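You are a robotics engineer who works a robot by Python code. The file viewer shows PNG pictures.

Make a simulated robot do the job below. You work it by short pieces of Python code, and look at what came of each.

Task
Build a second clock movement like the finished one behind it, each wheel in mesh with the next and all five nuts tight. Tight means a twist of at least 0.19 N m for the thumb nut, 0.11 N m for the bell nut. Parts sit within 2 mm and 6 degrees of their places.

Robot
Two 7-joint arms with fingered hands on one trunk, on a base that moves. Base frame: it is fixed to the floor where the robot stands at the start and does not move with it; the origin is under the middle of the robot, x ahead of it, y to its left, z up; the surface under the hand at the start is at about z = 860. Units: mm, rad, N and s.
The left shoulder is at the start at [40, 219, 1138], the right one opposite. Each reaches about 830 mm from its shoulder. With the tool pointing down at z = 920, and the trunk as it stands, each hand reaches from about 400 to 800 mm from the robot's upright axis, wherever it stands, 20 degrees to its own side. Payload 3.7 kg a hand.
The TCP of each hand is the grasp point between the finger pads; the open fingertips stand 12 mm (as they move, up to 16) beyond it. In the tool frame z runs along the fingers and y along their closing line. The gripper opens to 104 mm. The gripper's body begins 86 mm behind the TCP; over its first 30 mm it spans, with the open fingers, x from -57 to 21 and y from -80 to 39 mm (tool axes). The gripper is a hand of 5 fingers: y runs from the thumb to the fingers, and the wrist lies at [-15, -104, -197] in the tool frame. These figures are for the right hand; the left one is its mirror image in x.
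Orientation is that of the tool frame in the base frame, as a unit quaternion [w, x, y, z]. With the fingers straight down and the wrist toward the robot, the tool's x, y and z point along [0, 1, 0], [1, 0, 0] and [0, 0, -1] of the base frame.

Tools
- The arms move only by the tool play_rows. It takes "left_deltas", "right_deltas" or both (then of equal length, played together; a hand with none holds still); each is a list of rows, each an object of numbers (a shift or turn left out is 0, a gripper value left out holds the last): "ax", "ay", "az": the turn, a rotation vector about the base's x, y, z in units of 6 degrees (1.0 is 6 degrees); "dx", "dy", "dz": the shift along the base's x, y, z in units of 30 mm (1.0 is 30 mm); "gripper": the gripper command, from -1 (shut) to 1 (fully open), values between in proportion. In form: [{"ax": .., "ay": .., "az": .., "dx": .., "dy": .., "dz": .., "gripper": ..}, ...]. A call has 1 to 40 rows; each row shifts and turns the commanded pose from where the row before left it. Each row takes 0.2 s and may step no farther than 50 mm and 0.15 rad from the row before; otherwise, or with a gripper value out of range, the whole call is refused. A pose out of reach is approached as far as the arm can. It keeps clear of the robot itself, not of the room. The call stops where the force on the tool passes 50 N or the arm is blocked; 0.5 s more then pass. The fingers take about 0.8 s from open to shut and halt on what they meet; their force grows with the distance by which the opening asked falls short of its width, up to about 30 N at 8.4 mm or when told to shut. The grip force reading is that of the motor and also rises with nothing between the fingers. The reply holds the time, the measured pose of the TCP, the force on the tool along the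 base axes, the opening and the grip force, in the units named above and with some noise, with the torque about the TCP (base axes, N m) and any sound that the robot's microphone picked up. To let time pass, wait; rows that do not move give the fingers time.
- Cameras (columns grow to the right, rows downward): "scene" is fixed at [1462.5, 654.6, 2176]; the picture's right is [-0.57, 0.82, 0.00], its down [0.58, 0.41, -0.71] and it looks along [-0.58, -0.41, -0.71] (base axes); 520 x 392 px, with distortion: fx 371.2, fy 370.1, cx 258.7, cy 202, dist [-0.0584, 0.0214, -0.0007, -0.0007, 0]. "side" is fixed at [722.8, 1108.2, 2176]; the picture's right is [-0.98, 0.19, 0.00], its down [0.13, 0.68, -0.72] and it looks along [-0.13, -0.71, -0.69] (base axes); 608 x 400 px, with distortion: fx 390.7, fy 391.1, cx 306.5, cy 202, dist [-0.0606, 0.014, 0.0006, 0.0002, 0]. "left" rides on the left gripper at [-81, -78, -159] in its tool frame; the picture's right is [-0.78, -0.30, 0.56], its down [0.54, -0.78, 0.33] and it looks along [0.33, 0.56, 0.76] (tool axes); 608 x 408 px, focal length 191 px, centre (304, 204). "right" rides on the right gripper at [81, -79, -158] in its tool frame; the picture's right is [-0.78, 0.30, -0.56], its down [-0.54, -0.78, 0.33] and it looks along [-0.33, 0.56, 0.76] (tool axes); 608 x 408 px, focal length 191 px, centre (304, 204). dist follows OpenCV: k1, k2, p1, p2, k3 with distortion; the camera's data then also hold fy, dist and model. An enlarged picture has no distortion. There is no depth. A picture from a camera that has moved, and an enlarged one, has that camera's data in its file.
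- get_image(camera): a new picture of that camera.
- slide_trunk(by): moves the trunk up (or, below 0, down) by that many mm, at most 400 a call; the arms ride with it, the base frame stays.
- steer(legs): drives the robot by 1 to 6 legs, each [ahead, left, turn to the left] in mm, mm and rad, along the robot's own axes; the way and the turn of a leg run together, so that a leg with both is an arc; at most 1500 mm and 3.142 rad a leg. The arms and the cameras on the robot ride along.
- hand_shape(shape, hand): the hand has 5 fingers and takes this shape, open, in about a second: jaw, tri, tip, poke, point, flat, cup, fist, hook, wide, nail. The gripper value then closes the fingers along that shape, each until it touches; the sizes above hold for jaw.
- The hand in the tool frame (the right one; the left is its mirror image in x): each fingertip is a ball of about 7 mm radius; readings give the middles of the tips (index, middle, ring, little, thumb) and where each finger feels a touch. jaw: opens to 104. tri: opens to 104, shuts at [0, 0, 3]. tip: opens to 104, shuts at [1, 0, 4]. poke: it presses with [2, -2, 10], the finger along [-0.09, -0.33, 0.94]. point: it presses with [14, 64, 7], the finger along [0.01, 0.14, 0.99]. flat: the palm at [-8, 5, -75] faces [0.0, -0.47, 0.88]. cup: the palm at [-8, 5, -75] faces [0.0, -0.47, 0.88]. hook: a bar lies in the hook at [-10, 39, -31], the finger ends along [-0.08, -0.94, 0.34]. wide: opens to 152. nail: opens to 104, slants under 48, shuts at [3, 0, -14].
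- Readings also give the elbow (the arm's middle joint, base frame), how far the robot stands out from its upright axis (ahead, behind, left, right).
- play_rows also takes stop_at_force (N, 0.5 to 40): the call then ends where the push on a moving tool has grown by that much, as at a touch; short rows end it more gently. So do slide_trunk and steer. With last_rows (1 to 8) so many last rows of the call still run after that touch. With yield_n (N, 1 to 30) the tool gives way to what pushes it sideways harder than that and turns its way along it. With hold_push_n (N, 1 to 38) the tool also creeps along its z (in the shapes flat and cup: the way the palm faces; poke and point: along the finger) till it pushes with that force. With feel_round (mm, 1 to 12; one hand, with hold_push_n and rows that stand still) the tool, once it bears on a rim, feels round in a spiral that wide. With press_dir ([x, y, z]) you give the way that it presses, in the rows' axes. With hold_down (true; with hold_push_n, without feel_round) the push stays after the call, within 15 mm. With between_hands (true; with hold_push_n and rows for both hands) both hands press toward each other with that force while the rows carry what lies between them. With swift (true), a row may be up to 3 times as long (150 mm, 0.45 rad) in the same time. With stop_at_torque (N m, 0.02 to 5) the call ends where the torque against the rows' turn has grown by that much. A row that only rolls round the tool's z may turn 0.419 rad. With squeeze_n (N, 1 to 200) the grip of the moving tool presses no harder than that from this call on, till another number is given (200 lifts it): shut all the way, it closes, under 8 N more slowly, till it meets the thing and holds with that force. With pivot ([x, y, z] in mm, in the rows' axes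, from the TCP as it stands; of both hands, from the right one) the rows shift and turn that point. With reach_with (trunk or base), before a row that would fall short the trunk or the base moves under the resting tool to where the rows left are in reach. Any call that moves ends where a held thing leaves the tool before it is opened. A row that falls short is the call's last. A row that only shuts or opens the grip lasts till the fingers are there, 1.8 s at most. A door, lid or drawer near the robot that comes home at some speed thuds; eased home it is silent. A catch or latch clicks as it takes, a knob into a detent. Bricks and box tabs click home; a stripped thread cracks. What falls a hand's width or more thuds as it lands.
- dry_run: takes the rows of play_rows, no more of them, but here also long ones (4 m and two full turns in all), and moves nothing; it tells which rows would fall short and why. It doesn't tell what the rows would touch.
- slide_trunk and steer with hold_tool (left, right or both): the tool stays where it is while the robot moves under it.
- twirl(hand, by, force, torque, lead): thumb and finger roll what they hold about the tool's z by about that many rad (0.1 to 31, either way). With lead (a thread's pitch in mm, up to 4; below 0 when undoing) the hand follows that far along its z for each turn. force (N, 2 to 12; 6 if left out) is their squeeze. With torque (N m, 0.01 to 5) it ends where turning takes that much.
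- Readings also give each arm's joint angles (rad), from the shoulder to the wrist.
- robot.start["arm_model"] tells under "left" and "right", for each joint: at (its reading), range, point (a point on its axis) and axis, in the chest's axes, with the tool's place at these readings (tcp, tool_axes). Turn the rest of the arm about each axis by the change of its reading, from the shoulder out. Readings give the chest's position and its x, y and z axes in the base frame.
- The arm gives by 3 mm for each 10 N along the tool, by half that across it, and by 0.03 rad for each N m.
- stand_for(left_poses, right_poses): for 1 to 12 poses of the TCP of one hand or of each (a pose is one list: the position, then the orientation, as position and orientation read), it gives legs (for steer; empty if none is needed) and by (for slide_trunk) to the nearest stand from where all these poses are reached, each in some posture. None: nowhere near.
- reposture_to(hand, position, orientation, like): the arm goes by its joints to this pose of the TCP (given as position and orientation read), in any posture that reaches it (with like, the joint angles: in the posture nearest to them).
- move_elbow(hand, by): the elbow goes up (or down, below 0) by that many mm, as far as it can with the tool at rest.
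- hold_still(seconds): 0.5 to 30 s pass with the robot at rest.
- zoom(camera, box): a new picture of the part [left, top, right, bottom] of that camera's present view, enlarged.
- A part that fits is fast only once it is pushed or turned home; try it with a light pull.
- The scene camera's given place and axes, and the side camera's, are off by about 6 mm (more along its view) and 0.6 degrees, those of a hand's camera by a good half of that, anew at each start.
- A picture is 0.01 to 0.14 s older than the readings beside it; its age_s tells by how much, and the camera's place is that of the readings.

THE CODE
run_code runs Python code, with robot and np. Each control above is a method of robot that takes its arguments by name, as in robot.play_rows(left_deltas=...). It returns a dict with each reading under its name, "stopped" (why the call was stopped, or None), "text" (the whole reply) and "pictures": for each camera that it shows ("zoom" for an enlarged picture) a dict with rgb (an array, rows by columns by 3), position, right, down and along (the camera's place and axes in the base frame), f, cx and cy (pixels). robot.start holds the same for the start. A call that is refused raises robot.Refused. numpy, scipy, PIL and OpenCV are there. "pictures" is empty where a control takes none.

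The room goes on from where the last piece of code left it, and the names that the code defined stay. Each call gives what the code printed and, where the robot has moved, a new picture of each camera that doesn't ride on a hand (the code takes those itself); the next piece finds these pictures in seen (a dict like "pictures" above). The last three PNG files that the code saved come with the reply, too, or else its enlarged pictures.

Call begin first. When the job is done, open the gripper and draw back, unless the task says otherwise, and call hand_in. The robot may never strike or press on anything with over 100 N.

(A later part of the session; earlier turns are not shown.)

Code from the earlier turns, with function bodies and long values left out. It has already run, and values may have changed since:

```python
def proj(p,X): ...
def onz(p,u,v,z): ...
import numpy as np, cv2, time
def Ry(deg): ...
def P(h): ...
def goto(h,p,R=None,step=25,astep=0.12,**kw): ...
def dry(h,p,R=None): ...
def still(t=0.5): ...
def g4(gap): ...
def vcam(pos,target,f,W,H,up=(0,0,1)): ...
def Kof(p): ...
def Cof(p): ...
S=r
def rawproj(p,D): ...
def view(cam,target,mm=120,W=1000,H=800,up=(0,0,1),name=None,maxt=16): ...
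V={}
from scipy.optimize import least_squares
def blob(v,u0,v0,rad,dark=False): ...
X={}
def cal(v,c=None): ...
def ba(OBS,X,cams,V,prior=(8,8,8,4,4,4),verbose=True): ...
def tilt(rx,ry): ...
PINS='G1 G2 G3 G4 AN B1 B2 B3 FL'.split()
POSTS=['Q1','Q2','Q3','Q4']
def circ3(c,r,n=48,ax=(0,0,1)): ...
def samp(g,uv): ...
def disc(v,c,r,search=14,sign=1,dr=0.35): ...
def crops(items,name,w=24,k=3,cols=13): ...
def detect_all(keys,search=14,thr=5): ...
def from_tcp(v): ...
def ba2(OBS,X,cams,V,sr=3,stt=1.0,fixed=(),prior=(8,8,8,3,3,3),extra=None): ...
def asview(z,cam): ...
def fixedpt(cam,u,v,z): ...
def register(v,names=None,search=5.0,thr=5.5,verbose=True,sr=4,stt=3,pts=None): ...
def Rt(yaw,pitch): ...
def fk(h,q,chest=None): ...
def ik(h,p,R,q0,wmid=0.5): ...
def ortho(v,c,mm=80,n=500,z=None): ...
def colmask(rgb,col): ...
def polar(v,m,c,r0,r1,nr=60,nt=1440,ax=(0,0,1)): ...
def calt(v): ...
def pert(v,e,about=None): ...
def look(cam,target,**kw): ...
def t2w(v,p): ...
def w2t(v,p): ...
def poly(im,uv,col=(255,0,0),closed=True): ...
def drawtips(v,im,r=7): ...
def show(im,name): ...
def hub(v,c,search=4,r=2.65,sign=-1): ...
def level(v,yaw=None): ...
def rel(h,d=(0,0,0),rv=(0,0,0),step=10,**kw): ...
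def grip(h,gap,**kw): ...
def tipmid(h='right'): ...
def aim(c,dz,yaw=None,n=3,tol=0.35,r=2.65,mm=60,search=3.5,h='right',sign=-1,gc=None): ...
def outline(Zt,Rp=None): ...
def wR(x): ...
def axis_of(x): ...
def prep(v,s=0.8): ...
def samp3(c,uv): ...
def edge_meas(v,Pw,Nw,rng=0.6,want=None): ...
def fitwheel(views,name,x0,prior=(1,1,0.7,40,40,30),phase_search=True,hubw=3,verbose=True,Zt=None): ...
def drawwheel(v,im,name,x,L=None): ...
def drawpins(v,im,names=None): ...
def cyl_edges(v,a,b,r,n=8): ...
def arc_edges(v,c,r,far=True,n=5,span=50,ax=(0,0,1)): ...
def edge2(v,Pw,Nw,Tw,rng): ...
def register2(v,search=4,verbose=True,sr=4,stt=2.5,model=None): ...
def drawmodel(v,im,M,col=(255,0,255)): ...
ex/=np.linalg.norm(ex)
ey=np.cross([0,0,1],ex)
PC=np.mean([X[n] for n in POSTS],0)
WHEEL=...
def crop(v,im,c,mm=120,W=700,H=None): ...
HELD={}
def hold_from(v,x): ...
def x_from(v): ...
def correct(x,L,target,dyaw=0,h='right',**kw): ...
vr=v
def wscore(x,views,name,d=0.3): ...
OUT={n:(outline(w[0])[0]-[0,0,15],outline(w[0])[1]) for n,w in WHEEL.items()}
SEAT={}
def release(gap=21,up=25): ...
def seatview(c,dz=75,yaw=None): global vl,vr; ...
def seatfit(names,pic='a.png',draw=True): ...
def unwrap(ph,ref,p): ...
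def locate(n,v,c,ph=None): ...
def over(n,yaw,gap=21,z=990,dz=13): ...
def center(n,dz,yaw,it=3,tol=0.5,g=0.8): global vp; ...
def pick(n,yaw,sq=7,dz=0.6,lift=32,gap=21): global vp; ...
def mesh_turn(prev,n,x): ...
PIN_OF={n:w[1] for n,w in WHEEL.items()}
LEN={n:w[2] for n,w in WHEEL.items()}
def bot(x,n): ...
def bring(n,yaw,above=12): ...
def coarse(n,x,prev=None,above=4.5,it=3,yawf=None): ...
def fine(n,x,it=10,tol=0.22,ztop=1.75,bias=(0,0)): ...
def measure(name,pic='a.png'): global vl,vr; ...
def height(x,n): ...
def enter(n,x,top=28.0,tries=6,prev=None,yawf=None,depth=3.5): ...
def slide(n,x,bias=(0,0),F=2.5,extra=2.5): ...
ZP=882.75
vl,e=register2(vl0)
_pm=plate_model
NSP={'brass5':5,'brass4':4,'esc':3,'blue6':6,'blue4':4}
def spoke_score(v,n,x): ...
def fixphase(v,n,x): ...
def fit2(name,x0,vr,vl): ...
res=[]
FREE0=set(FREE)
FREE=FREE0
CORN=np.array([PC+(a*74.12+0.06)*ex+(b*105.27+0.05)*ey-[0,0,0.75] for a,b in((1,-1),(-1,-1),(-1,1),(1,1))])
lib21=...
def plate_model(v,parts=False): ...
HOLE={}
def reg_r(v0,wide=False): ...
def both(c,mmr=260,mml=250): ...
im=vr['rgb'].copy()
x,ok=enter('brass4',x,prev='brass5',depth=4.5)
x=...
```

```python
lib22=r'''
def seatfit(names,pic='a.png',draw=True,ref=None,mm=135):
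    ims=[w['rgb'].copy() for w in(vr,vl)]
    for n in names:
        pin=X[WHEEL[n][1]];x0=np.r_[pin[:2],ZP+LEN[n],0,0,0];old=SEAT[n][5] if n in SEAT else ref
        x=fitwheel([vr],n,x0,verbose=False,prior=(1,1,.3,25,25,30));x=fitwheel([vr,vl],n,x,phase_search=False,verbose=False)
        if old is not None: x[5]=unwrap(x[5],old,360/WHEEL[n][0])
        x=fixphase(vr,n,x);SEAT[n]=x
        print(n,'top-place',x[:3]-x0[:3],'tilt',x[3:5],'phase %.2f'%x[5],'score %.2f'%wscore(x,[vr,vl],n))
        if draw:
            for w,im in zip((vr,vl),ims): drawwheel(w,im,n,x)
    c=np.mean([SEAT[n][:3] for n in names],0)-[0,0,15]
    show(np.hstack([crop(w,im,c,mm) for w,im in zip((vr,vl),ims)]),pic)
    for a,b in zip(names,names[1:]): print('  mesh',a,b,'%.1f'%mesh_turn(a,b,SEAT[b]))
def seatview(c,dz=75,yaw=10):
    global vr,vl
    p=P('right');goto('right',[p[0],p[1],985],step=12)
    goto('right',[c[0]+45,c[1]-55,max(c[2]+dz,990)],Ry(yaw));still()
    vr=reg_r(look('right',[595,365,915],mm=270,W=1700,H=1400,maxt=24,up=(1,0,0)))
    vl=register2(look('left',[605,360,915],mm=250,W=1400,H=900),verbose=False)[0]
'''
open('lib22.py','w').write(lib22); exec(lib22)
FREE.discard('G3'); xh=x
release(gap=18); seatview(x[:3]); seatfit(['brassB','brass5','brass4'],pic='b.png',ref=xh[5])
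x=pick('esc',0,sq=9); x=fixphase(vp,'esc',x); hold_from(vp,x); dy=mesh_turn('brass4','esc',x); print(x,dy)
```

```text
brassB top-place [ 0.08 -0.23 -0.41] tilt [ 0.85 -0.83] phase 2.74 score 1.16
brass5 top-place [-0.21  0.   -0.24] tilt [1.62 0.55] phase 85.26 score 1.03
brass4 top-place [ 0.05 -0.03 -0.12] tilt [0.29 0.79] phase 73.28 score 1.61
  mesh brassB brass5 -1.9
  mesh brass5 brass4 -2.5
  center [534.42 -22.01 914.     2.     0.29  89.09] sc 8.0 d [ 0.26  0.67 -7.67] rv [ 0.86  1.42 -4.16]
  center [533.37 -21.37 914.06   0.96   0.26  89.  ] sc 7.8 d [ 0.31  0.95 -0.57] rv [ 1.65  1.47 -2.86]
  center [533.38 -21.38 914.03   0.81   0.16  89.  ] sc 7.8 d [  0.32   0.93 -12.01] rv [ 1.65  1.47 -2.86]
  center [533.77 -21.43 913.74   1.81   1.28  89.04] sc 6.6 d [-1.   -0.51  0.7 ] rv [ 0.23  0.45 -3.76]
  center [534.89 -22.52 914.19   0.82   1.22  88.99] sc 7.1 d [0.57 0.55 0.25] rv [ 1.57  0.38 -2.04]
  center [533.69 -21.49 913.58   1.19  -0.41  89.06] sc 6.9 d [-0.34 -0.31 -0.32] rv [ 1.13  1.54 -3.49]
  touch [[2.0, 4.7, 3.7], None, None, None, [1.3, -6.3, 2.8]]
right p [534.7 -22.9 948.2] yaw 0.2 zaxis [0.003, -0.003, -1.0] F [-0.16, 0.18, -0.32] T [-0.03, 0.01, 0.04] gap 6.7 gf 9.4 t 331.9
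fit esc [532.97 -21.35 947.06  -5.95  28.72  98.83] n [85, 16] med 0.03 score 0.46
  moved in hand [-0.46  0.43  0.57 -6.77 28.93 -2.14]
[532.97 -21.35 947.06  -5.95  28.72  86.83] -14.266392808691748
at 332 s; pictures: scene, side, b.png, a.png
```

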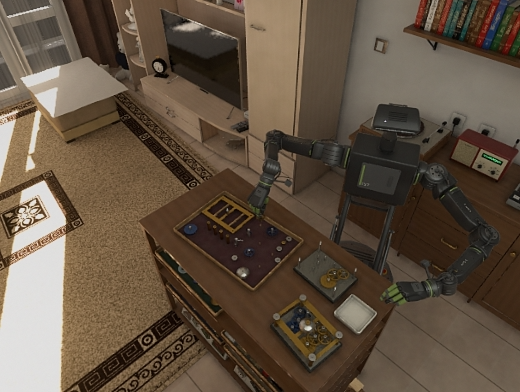

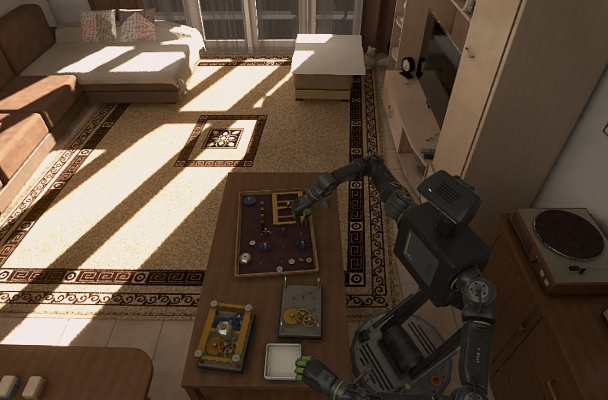

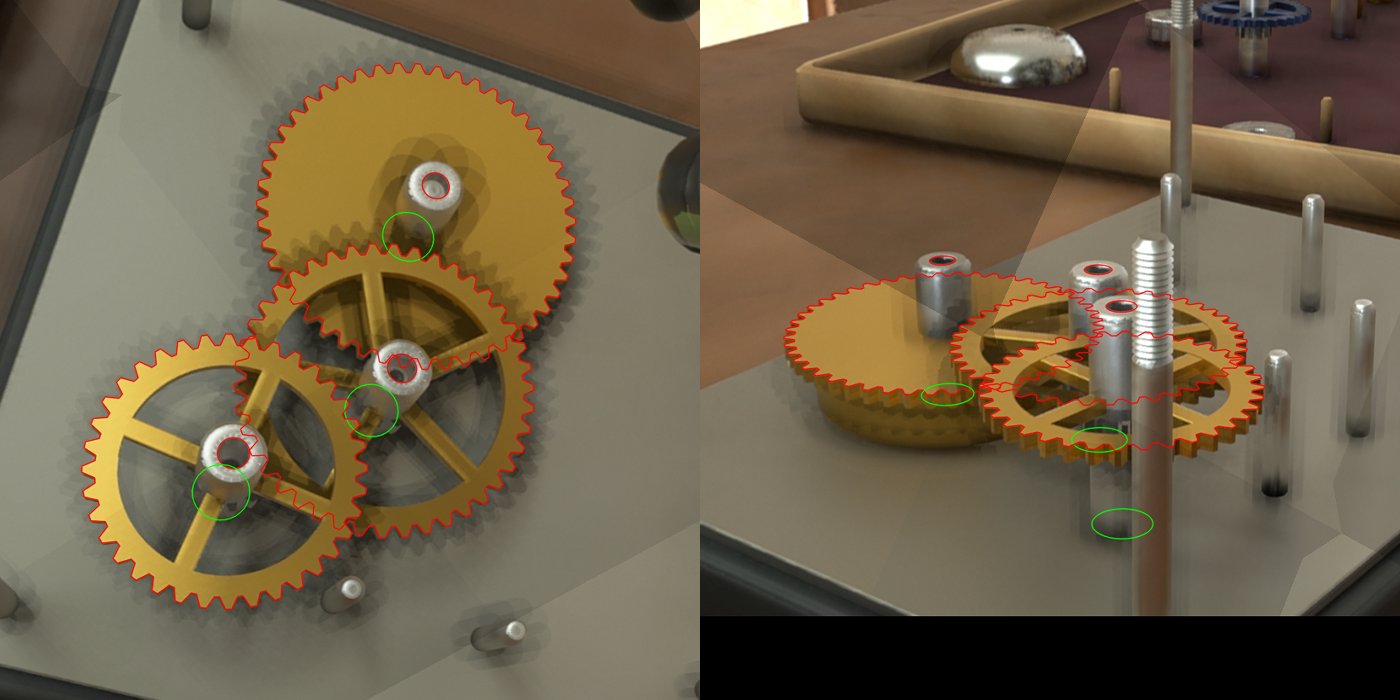

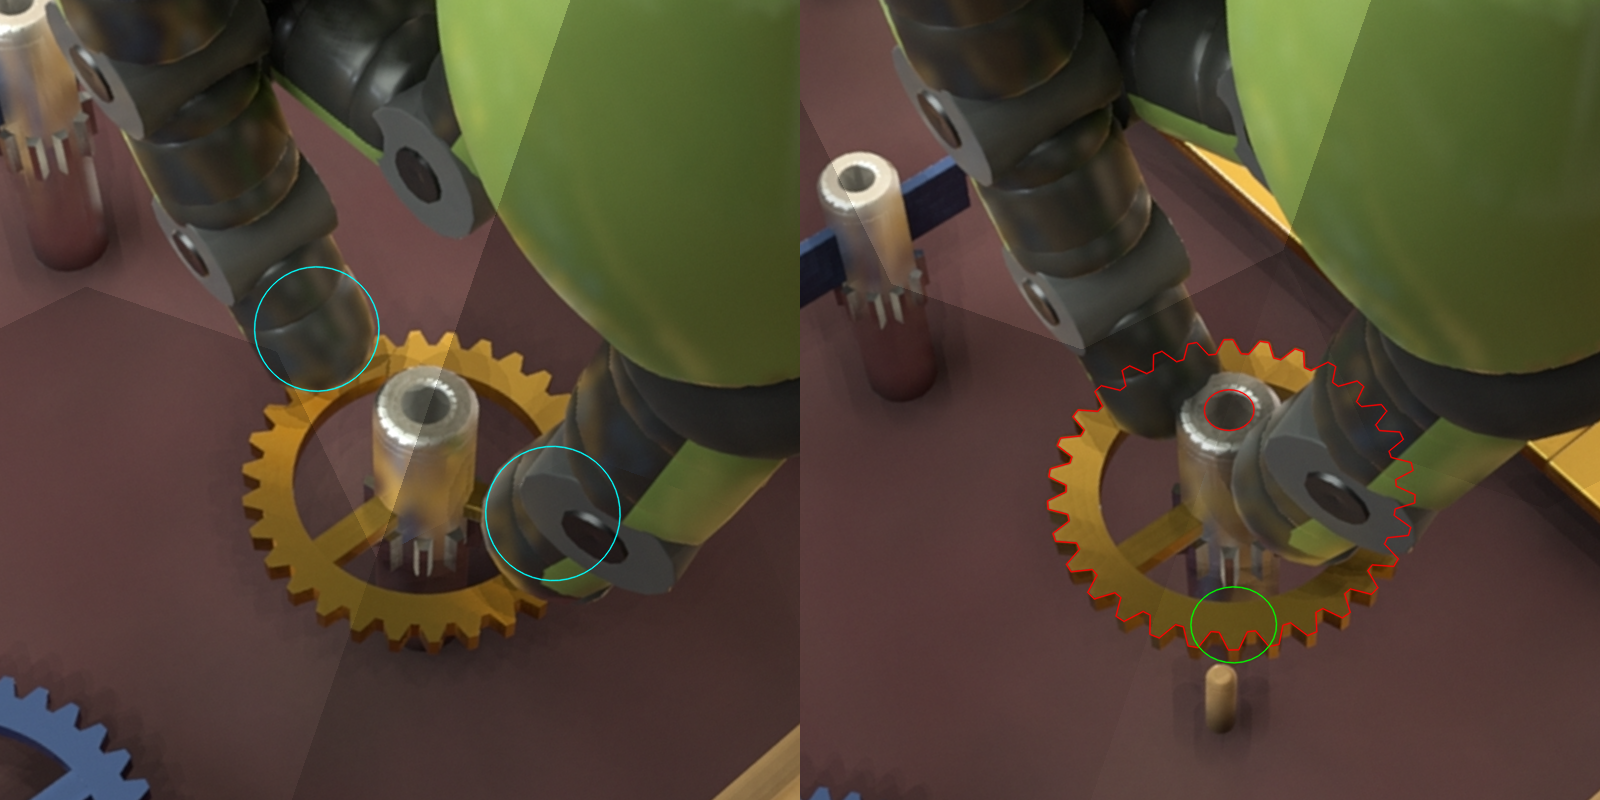

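```python
def place(n,prev,yaw,bias_from=None):
    global x
    if not bring(n,yaw): return False
    x=measure(n); x=coarse(n,x,prev)
    x,ok=enter(n,x,prev=prev,depth=4.5); print('entered',ok, mesh_turn(prev,n,x) if prev else '')
    if ok:
        u=np.zeros(2)
        if prev: u=X[PIN_OF[n]][:2]-X[PIN_OF[prev]][:2]; u/=np.linalg.norm(u)
        x=slide(n,x,bias=0.3*u); print(mesh_turn(prev,n,x) if prev else '')
    return ok
place('esc','brass4',-14.3)
```

```text
bottom-pin [-4.59  1.6 ] top-pin [-3.03  1.29] tilt [ 6.37 32.43] ph 72.3 (slip -0.1) above seat 38.5 sc 0.47 in tool [ 0.79 -1.48 -0.03] F [-0.3, 0.23, -0.53]
  move [ 3.03 -1.29 -6.82] [ -6.37 -32.43   3.8 ]
  bottom-pin [ 0.05 -0.34] top-pin [ 0.16 -0.31] tilt [-0.68  2.42] ph 72.4 (slip 0.0) above seat 31.9 sc 0.40 in tool [ 0.8  -1.53 -0.13] F [-0.01, -0.28, -0.1]
  bottom-pin [ 0.57 -0.41] top-pin [ 0.73 -0.37] tilt [-0.95  3.38] ph 72.3 (slip -0.1) above seat 30.9 sc 0.38 in tool [ 0.84 -1.51 -0.16] F [0.0, -0.27, -0.23]
 try 0 e [ 0.28 -0.21] free
  bottom-pin [-0.05  0.06] top-pin [0.15 0.22] tilt [-3.37  4.17] ph 72.3 (slip 0.0) above seat 23.6 sc 0.47 in tool [ 0.84 -1.5  -0.12] F [0.15, 0.03, -0.34]
entered True 0.21792201992127502
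 slide stopped [0.9, -1.7, 1.2]
  spokes: phase moved by 2 [ 0.06 -0.07 -0.12  0.07  0.13]
  bottom-pin [-0.34 -0.1 ] top-pin [-0.28  0.5 ] tilt [-12.56   1.14] ph 95.1 (slip 22.8) above seat 0.0 sc 0.40 in tool [ 0.84 -1.62 -0.65] F [0.03, -1.35, 1.18]
13.421762194597079
at 355 s; pictures: scene, side, a.png
```

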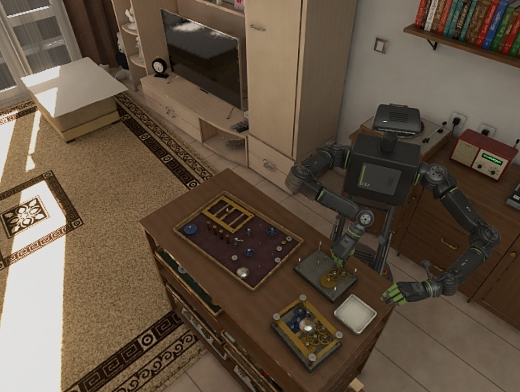

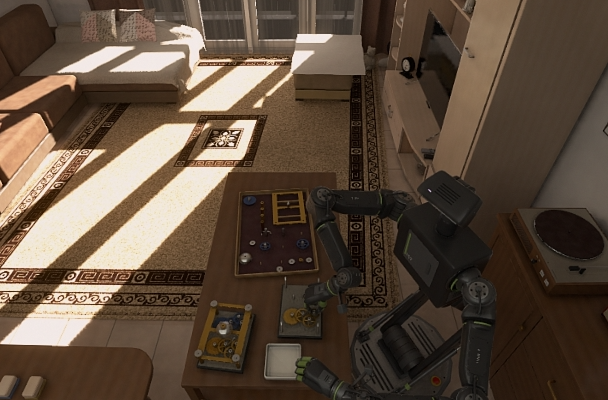

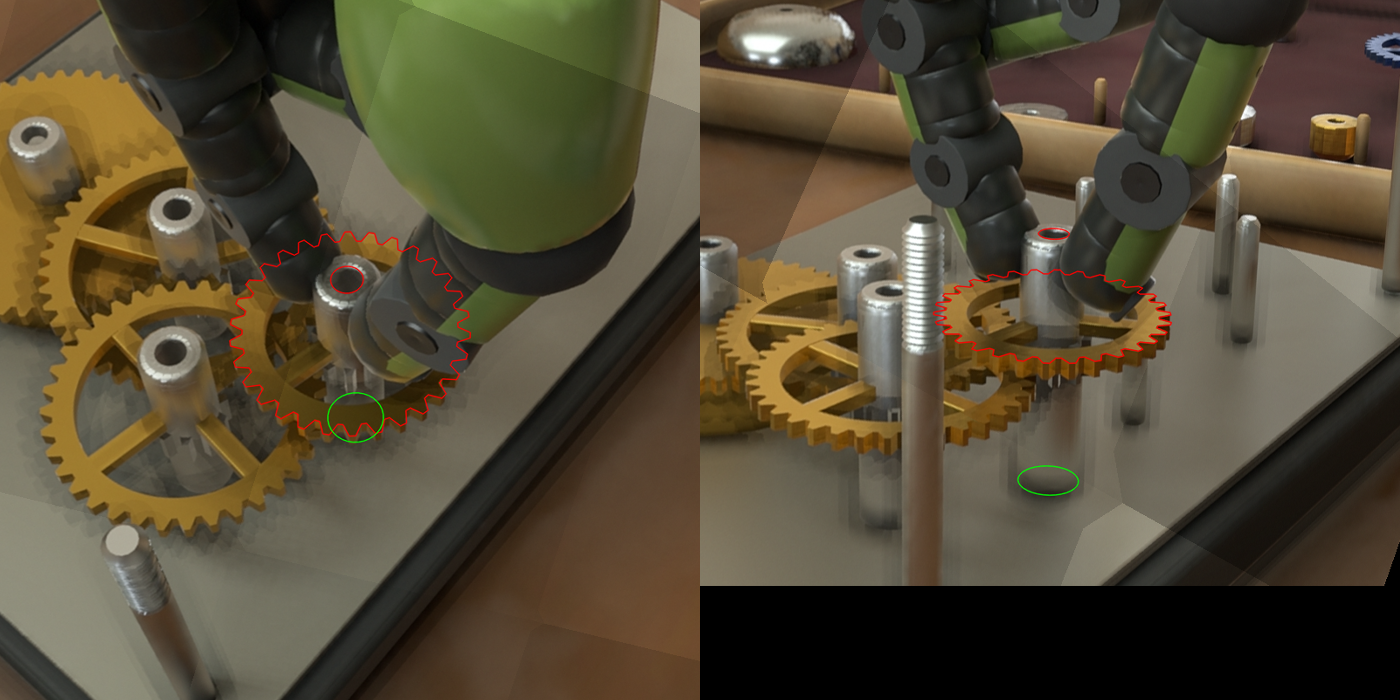

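```python
def fixphase(v,n,x):
    if n not in NSP: return x
    p=360/WHEEL[n][0];ks=(-2,-1,0,1,2);sc=[spoke_score(v,n,x+[0,0,0,0,0,k*p]) for k in ks];k=ks[int(np.argmax(sc))]
    if k and max(sc)>max(sc[2]+0.15,0.25): print('  spokes: phase moved by',k,np.array(sc));return x+[0,0,0,0,0,k*p]
    return x
FREE.discard('G4')
release(gap=18); seatview(x[:3]); seatfit(['brassB','brass5','brass4','esc'],pic='a.png',ref=71.1,mm=150)
T=[]
for n in ('anchor',):
    off=Ry(-10)@np.array([80.2,-75,0]); p=X[n]-off; p[2]=1000
    goto('right',p,Ry(-10)); p[2]=965; goto('right',p,Ry(-10)); still()
    va=look('right',X[n]-[0,0,15],mm=75,W=700,H=700,up=(1,0,0)); ca,sc,uv=hub(va,X[n]); print(ca,sc)
    T.append(ortho(va,ca-[0,0,16],mm=60,n=700))
goto('right',X['anchor']+[0,0,45],Ry(-10)); still()
va2=look('right',X['anchor']-[0,0,15],mm=75,W=700,H=700); ca2,sc,uv=hub(va2,X['anchor']); T.append(va2['rgb'])
show(np.hstack(T),'b.png')
vv=look('left',X['anchor']-[0,0,20],mm=160,W=900,H=500,name='c.png')
```

```text
brassB top-place [-0.01 -0.18 -0.4 ] tilt [ 1.18 -0.42] phase 2.74 score 1.16
brass5 top-place [-0.25 -0.02 -0.32] tilt [1.86 0.7 ] phase 85.26 score 0.84
brass4 top-place [-0.03 -0.07 -0.19] tilt [ 0.73 -0.03] phase 73.32 score 1.30
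esc top-place [-0.19 -0.24 -0.19] tilt [1.69 0.75] phase 71.26 score 1.54
  mesh brassB brass5 -1.6
  mesh brass5 brass4 -2.9
  mesh brass4 esc 1.4
[687.66 -41.06 911.91] 10.886961936950684
at 371 s; pictures: scene, side, a.png, b.png, c.png
```

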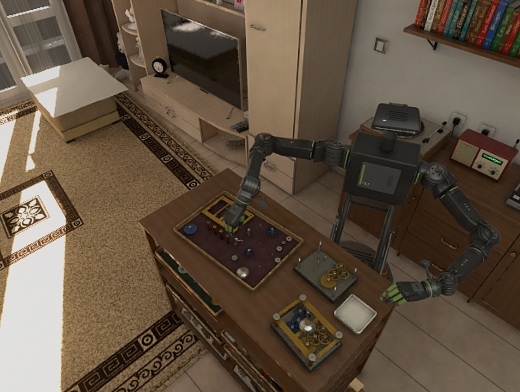

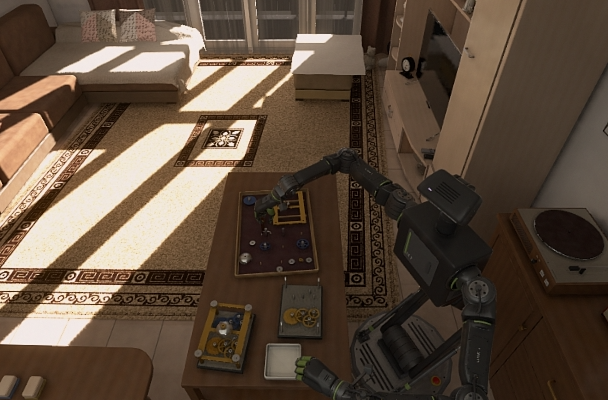

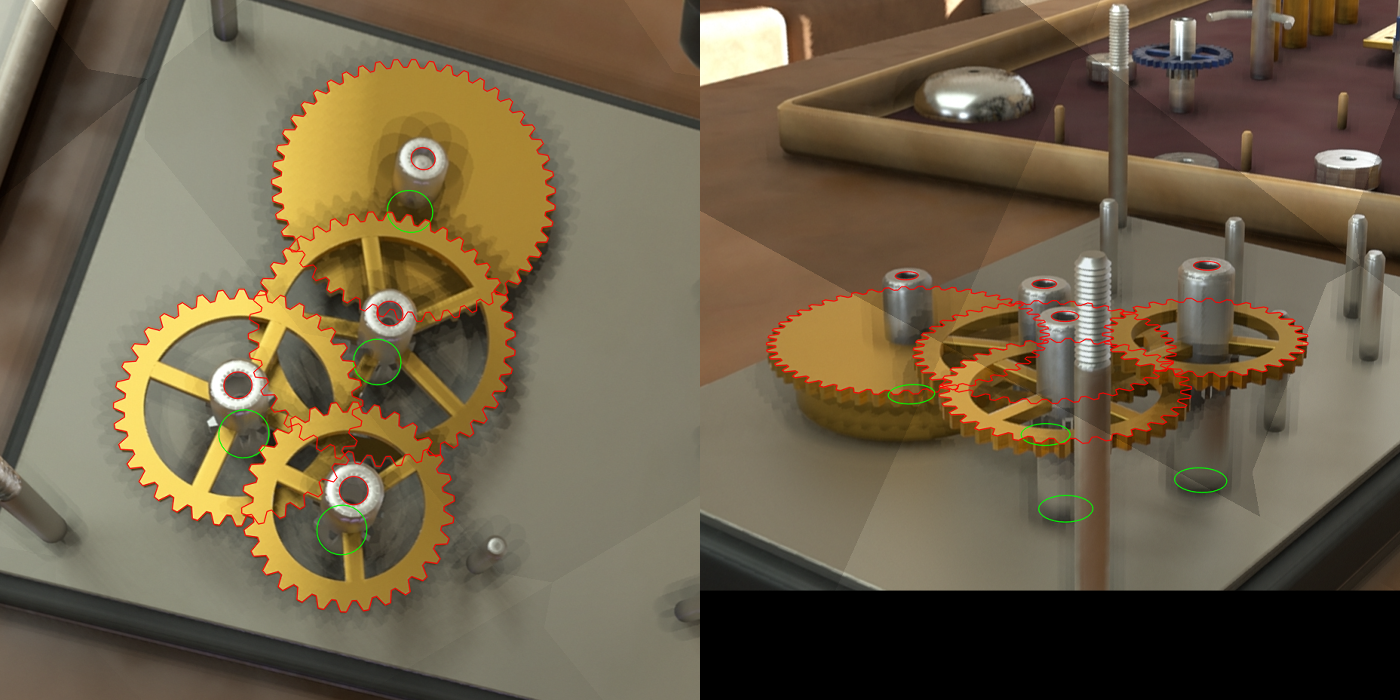

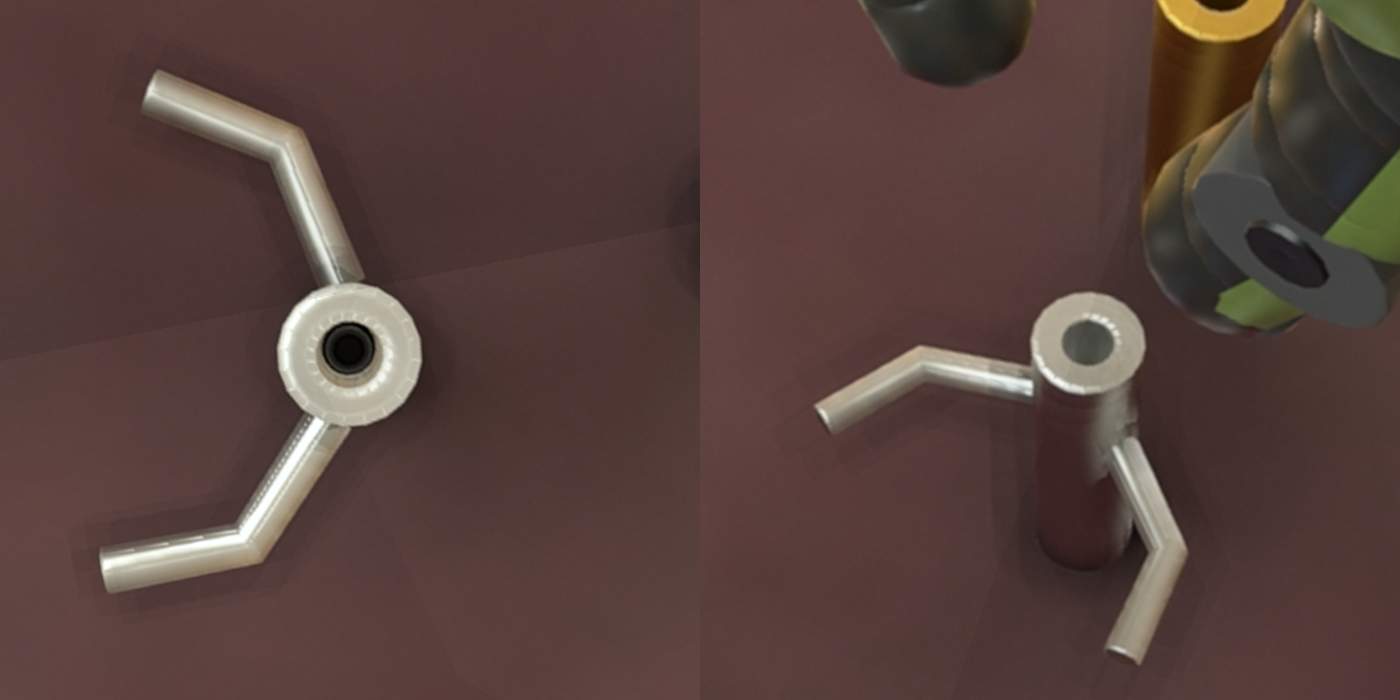

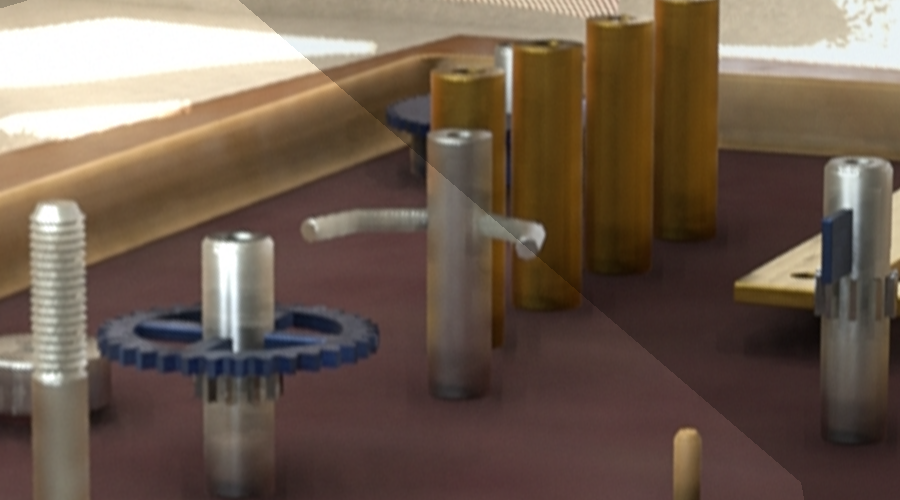

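```python
lib23=r'''
LEN.update(anchor=47,fly=48)
def ring(c,r,n=16,ax=(0,0,1)):
    u=circ3((0,0,0),1,n,ax);return np.array(c)+r*u,u,np.cross(u,ax)
def seg(a,b,N,n=5):
    a=np.array(a,float);b=np.array(b,float);t=np.linspace(0,1,n)[:,None];T=(b-a)/np.linalg.norm(b-a)
    return a+t*(b-a),np.tile(N,(n,1)),np.tile(T,(n,1))
def omodel(n,v,x):
    R=wR(x);ax=R[:,2];W=lambda p:x[:3]+R@np.array(p,float);L=LEN[n];E=[];side=abs((v['position']-x[:3])@ax)/np.linalg.norm(v['position']-x[:3])<0.6
    if n in('anchor','fly'):
        E.append(ring(x[:3],2.65,12 if side else 20,ax))
        E.append(cyl_edges(v,W([0,0,-(27 if n=='fly' else 19)]),W([0,0,-L+1.5]),5.55,16))
        E.append(cyl_edges(v,W([0,0,-1.5]),W([0,0,-(8 if n=='fly' else 13)]),5.55,5))
        E.append(arc_edges(v,W([0,0,-L]),5.4,False,9,60,ax))
        if n=='anchor':
            E.append(ring(x[:3],5.45,16,ax))
            for s in(1,-1):
                p=[[0.9,s*6.5,-AZ],[6.9,s*17.3,-AZ],[19.15,s*20.7,-AZ]]
                for a,b in((0,1),(1,2)):
                    A,B=W(p[a]),W(p[b]);E.append(cyl_edges(v,A+0.15*(B-A),A+0.88*(B-A),1.9,6))
        else:
            for s in(1,-1):
                t=np.sign((v['position']-x[:3])@R[:,1])*FT
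                E.append(seg(W([s*7,-t,-FZ0]),W([s*(FR-.7),-t,-FZ0]),ax,6));E.append(seg(W([s*7,t,-FZ1]),W([s*(FR-.7),t,-FZ1]),-ax,6))
                u=np.sign((v['position']-x[:3])@R[:,0])*s
                E.append(seg(W([s*FR,-t*u,-FZ0-1]),W([s*FR,-t*u,-FZ1+1]),s*R[:,0],6))
    elif n.startswith('pil'):
        E.append(ring(x[:3],PRI,12 if side else 24,ax));E.append(ring(x[:3],PRO-0.1,12 if side else 24,ax))
        E.append(cyl_edges(v,W([0,0,-2]),W([0,0,-L+1.5]),PRO,24));E.append(arc_edges(v,W([0,0,-L]),PRO,False,12,65,ax))
    return [np.vstack(z) for z in zip(*E)]
AZ=15.5;FT=1.0;FZ0=8;FZ1=18;FR=17;PRI=3.4;PRO=6.5
def fitother(n,x0,vr,vl,sig=(0.8,0.8,0.8,25,25,3),model=None,seed=0):
    model=model or omodel;views=[w for w in(vr,vl) if w is not None];rng=np.random.default_rng(seed);x0=np.array(x0,float);sig=np.array(sig,float)
    def local(x):
        R=wR(x);o=[]
        for v in views:
            Pw,Nw,Tw=model(n,v,x);a=proj(v,Pw);t=proj(v,Pw+Tw*.1)-a;t/=np.linalg.norm(t,axis=1)[:,None]+1e-9
            o.append((v,(Pw-x[:3])@R,np.stack([-t[:,1],t[:,0]],1),v['f']/np.linalg.norm(x[:3]-v['position'])))
        return o
    def score(x,Lc,d):
        R=wR(x);s=0
        for v,pp,nn,px in Lc:
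            c=prep(v);a=proj(v,x[:3]+pp@R.T);s+=np.tanh(np.linalg.norm(samp3(c,a+d*px*nn)-samp3(c,a-d*px*nn),axis=1)/22).mean()
        return s
    Lc=local(x0);Y=x0+rng.normal(size=(900,6))*sig;Y[0]=x0
    for d,sh in((0.5,0.45),(0.4,0.25),(0.3,0.15),(0.25,0.08),(0.22,0)):
        sc=np.array([score(y,Lc,d)-0.004*(((y-x0)/sig)**2).sum() for y in Y]);top=Y[np.argsort(-sc)[:20]]
        Y=np.vstack([top,np.repeat(top,20,0)+rng.normal(size=(400,6))*sig*sh])
    x=top[0]
    for r in(0.45,0.35,0.3):
        R=wR(x);M=[]
        for v in views:
            Pw,Nw,Tw=model(n,v,x);uv,nn,g,px=edge2(v,Pw,Nw,Tw,r);k=g>6;M.append((v,(Pw[k]-x[:3])@R,uv[k],nn[k],px[k]))
        def f(y):
            R=wR(y);return np.concatenate([((proj(v,y[:3]+pp@R.T)-uv)*nn).sum(1)/px/0.12 for v,pp,uv,nn,px in M]+[(y-x0)/sig])
        x=least_squares(f,x,loss='cauchy',x_scale=[1,1,1,30,30,2]).x
    return x,score(x,local(x),0.22)
def drawother(v,im,n,x):
    drawmodel(v,im,omodel(n,v,x),(255,0,0))
'''
open('lib23.py','w').write(lib23); exec(lib23)
out=[]
for AZ in (14.5,15,15.5,16,16.5,17):
    xa,q=fitother('anchor',np.r_[ca2,0,0,85],va2,None,sig=(.4,.4,.4,4,4,2)); print(AZ,xa,q); out.append((q,AZ,xa))
q,AZ,xa=max(out,key=lambda t:t[0]); im=va2['rgb'].copy(); drawother(va2,im,'anchor',xa)
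xb,q=fitother('anchor',np.r_[ca,0,0,85],va,None,sig=(.4,.4,.4,4,4,2)); im2=va['rgb'].copy(); drawother(va,im2,'anchor',xb); print(xb,q)
show(np.hstack([im,im2]),'a.png')
```

```text
14.5 [688.36 -42.4  908.66   1.09  12.19  85.09] 0.75789416
15 [687.85 -41.66 910.15  -2.43   8.72  84.44] 0.7900275
15.5 [687.53 -41.23 911.34  -2.4    7.04  84.12] 0.80195576
16 [687.39 -41.16 911.86  -1.23   5.23  83.82] 0.8234046
16.5 [687.3  -41.13 912.19   0.17   3.68  83.47] 0.8290555
17 [686.97 -40.67 913.39  -1.46   2.27  83.03] 0.80250263
[687.42 -40.8  912.     0.83 -11.43  85.21] 0.7784931
at 371 s; pictures: a.png
```

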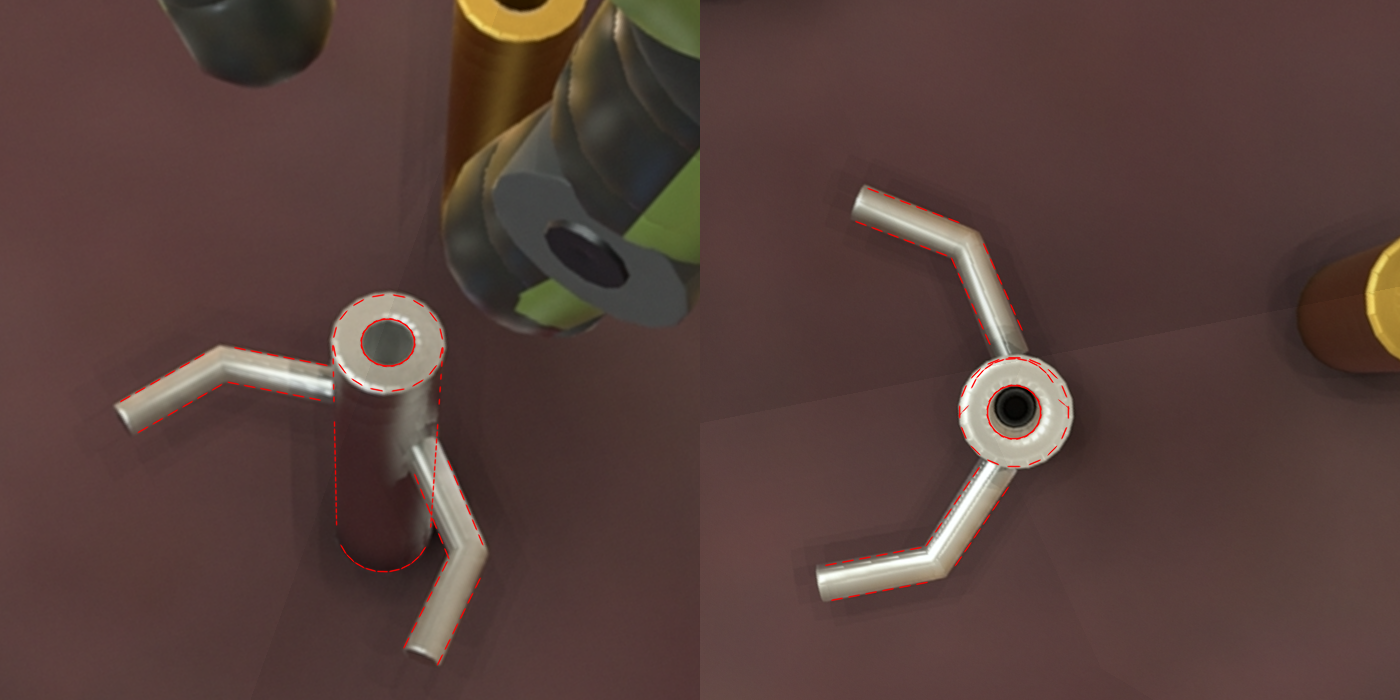

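```python
AZ=16
x=pick('anchor',-5,sq=9,dz=1.2)
x0=x_from(vp); x0[5]=85; x0[3:5]=[0,25]
x,q=fitother('anchor',x0,vp,None,sig=(.5,.5,.4,20,20,3)); print(x,q); hold_from(vp,x)
im=vp['rgb'].copy(); drawother(vp,im,'anchor',x); show(im,'b.png')
```

```text
center [686.9  -41.55 911.91   0.     0.     0.  ] sc 8.0 d [-0.32 -0.36 -8.2 ] rv [-4.2   2.55 -2.58]
  center [687.24 -41.81 911.91   0.     0.     0.  ] sc 7.5 d [-0.91 -0.37 -0.24] rv [-4.06  3.05 -0.88]
  center [687.28 -41.81 911.91   0.     0.     0.  ] sc 7.7 d [ -0.87  -0.38 -11.04] rv [-4.06  3.05 -0.88]
  center [687.76 -42.49 911.91   0.     0.     0.  ] sc 7.1 d [ 0.2  -0.1  -0.12] rv [-3.94  2.62 -1.81]
  touch [[1.2, 5.2, 3.4], None, None, None, [1.2, -7.7, 2.3]]
right p [687.3 -43.5 945.4] yaw -4.9 zaxis [0.004, 0.004, -1.0] F [-0.35, -0.2, -0.29] T [0.02, -0.02, -0.02] gap 7.4 gf 9.5 t 384.3
  moved in hand [-1.17  1.21  0.    0.    0.    0.  ]
[686.19 -40.43 946.94  -6.07  37.28  80.29] 0.6059187
at 384 s; pictures: scene, side, a.png, b.png
```

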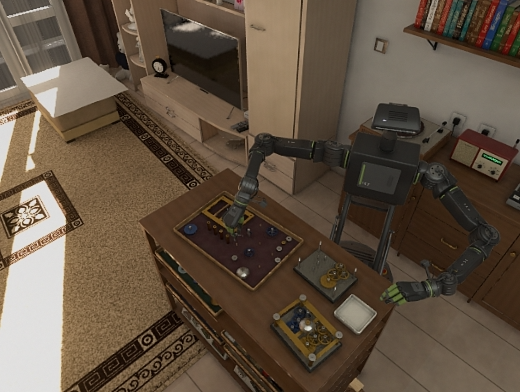

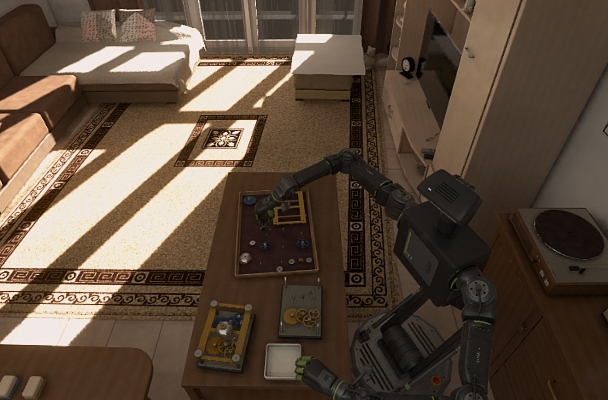

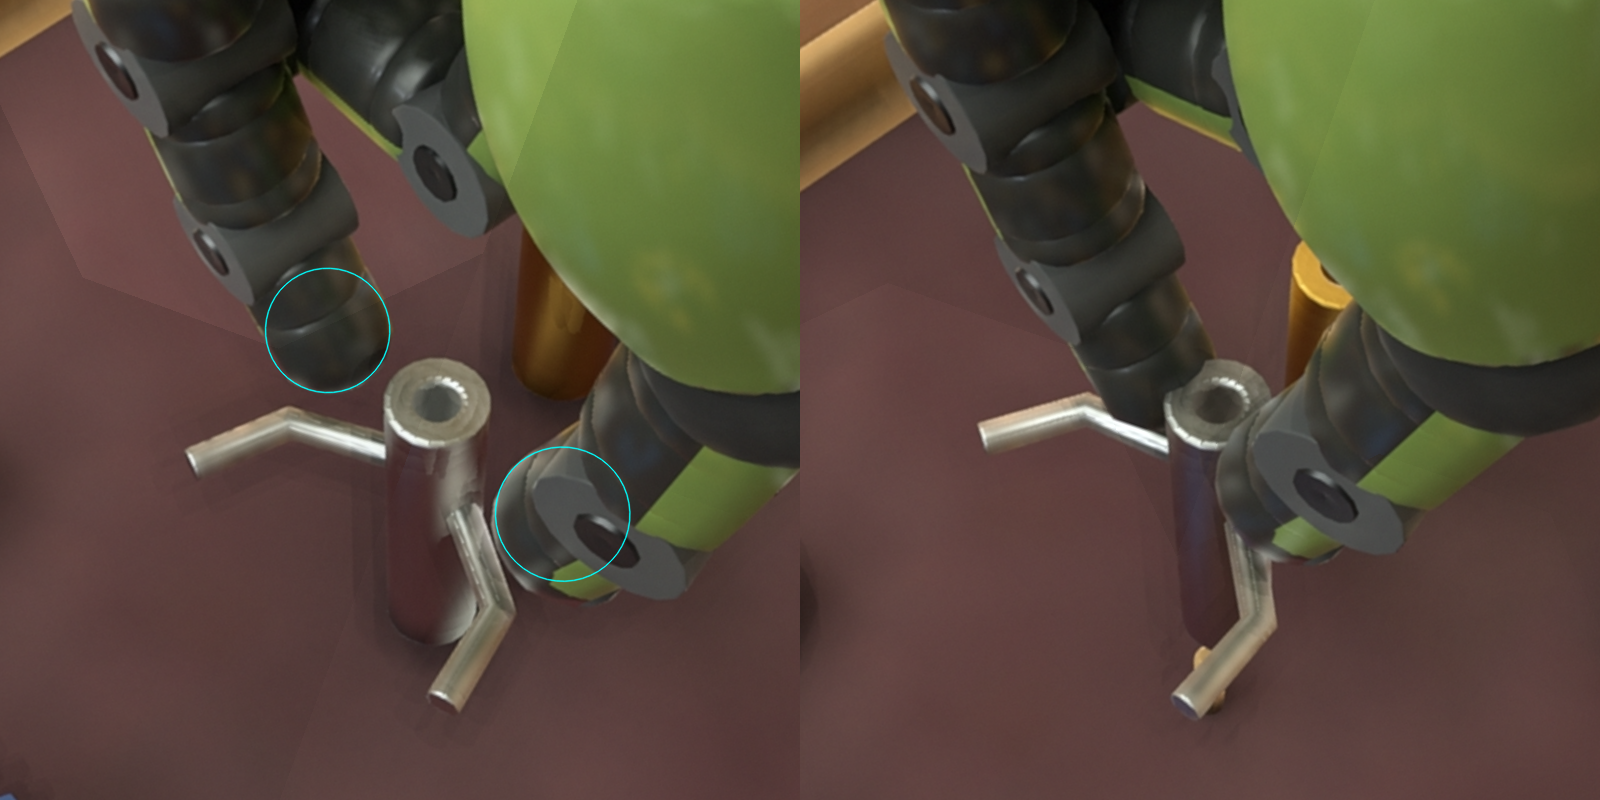

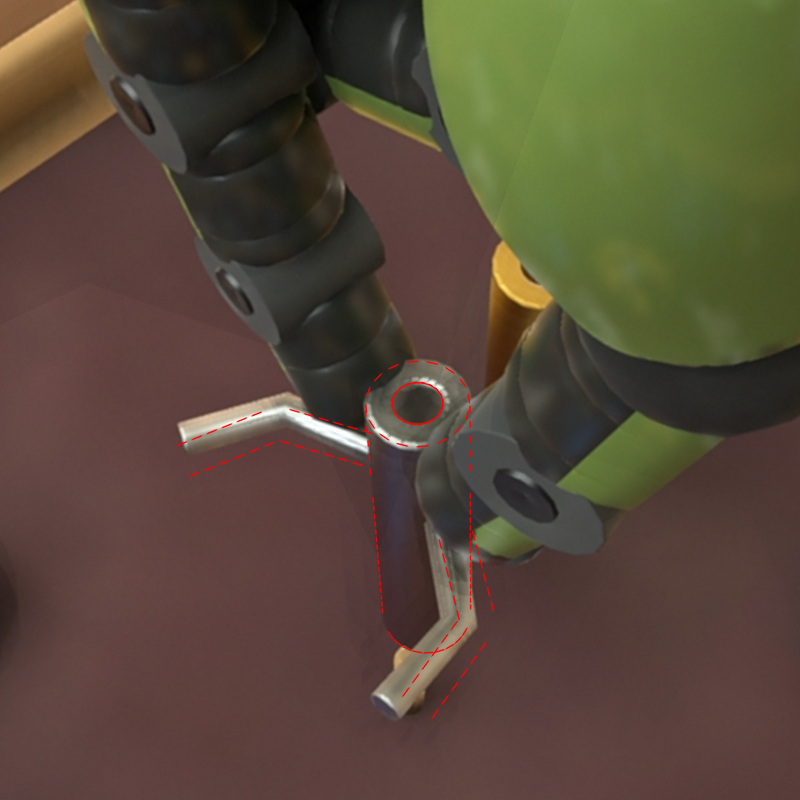

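```python
best=None
for y0 in (68,72,76):
    x0[5]=y0; xx,q=fitother('anchor',x0,vp,None,sig=(.5,.5,.4,20,20,3)); print(xx,q)
    if best is None or q>best[0]: best=(q,xx)
x=best[1]; hold_from(vp,x); print(HELD['c'],S['right_fingertips'])
im=vp['rgb'].copy(); drawother(vp,im,'anchor',x); show(im,'b.png')
AY=np.degrees(np.arctan2(*(SEAT['esc'][:2]-X['AN'][:2])[::-1])); print(AY)
bring('anchor',-5+AY-x[5]); x=measure('anchor')
```

```text
[685.67 -39.82 948.32 -34.45   8.61  73.39] 0.68452126
[685.64 -39.76 948.41 -35.55   8.15  73.39] 0.684335
[686.66 -40.97 945.81  -5.34  34.2   73.74] 0.68855226
[ 1.94 -1.77  0.45] [[1.6, 8.2, 4.3], [-7.7, -2.1, -58.9], [-26.4, -4.5, -65.0], [-37.7, -5.7, -70.8], [1.7, -11.8, 2.5]]
77.8162681122164
  bottom-pin [-3.45  2.72] top-pin [-1.31  3.26] tilt [-11.31  45.59] ph 79.9 (slip 2.2) above seat 40.0 sc 1.45 in tool [ 2.02 -2.03 -0.63] F [-0.16, 0.33, -0.09]
at 395 s; pictures: scene, side, b.png, a.png
```

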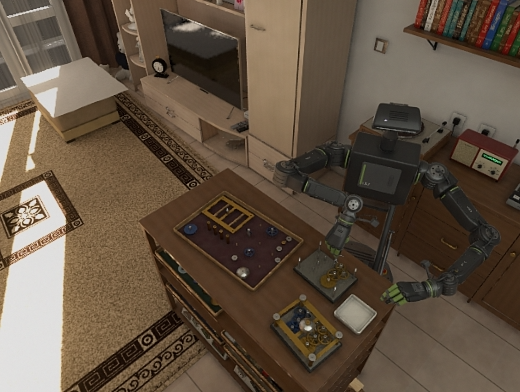

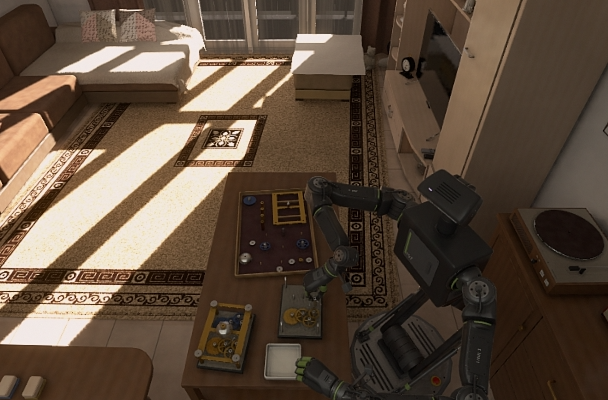

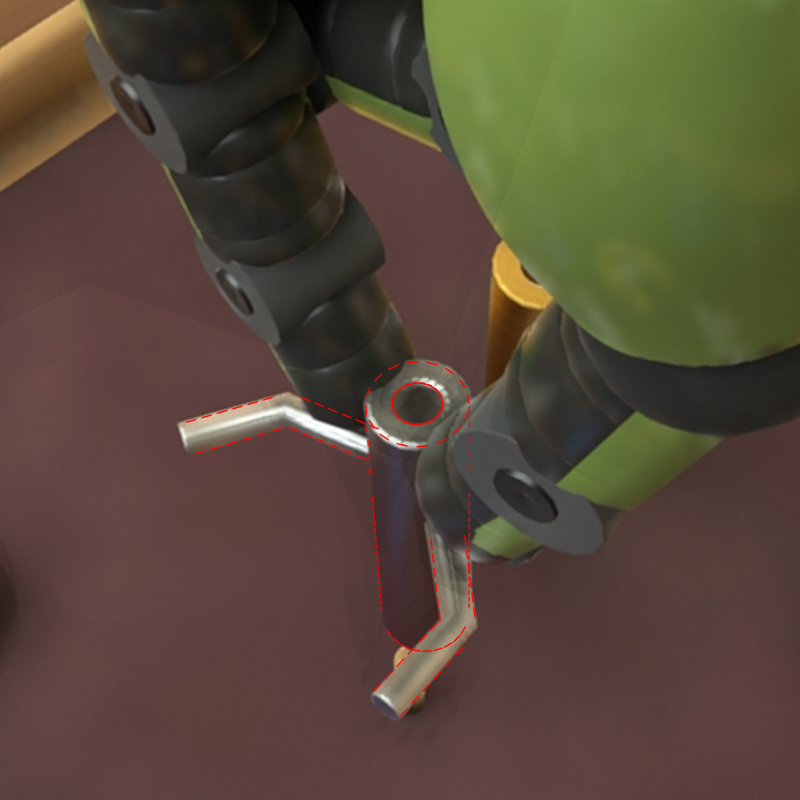

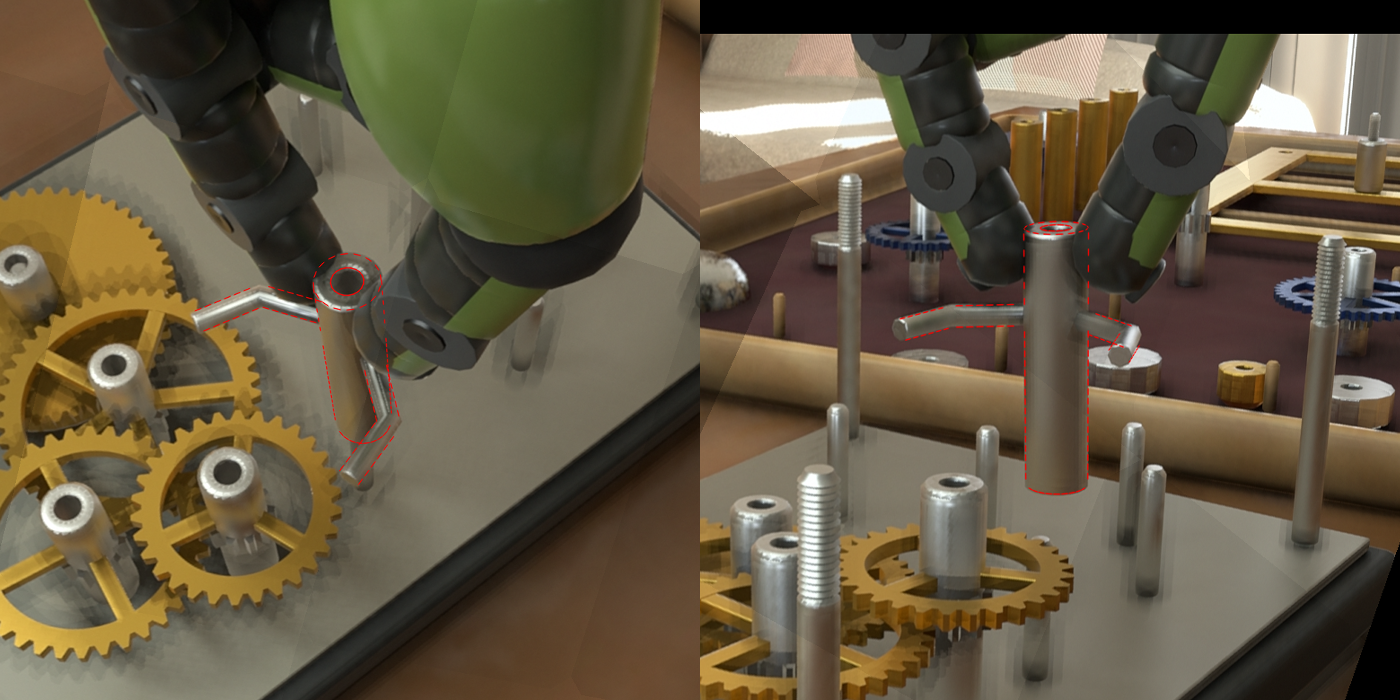

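```python
yf=lambda x:AY-x[5]
x=coarse('anchor',x,yawf=yf)
x,ok=enter('anchor',x,yawf=yf,depth=4.5,tries=4); print(ok)
```

```text
move [ 1.26 -3.32 -8.32] [ 11.31 -45.59 -35.77]
  bottom-pin [-0.08 -0.53] top-pin [-0.12 -0.53] tilt [-0.1  -0.72] ph 78.0 (slip -0.0) above seat 31.7 sc 1.43 in tool [ 2.09 -2.13 -0.72] F [-0.12, -0.01, -0.29]
  bottom-pin [-0.02 -0.26] top-pin [-0.04 -0.1 ] tilt [-3.3  -0.52] ph 78.2 (slip 0.2) above seat 30.6 sc 1.40 in tool [ 2.11 -2.08 -0.74] F [-0.05, 0.26, -0.14]
 try 0 e [ 0.02 -0.21] free
  bottom-pin [-0.16  0.18] top-pin [1.22 1.21] tilt [-21.96  29.21] ph 78.5 (slip 0.3) above seat 23.1 sc 1.37 in tool [ 2.17 -2.02 -0.83] F [0.09, 0.3, -0.34]
True
at 401 s; pictures: scene, side, a.png
```

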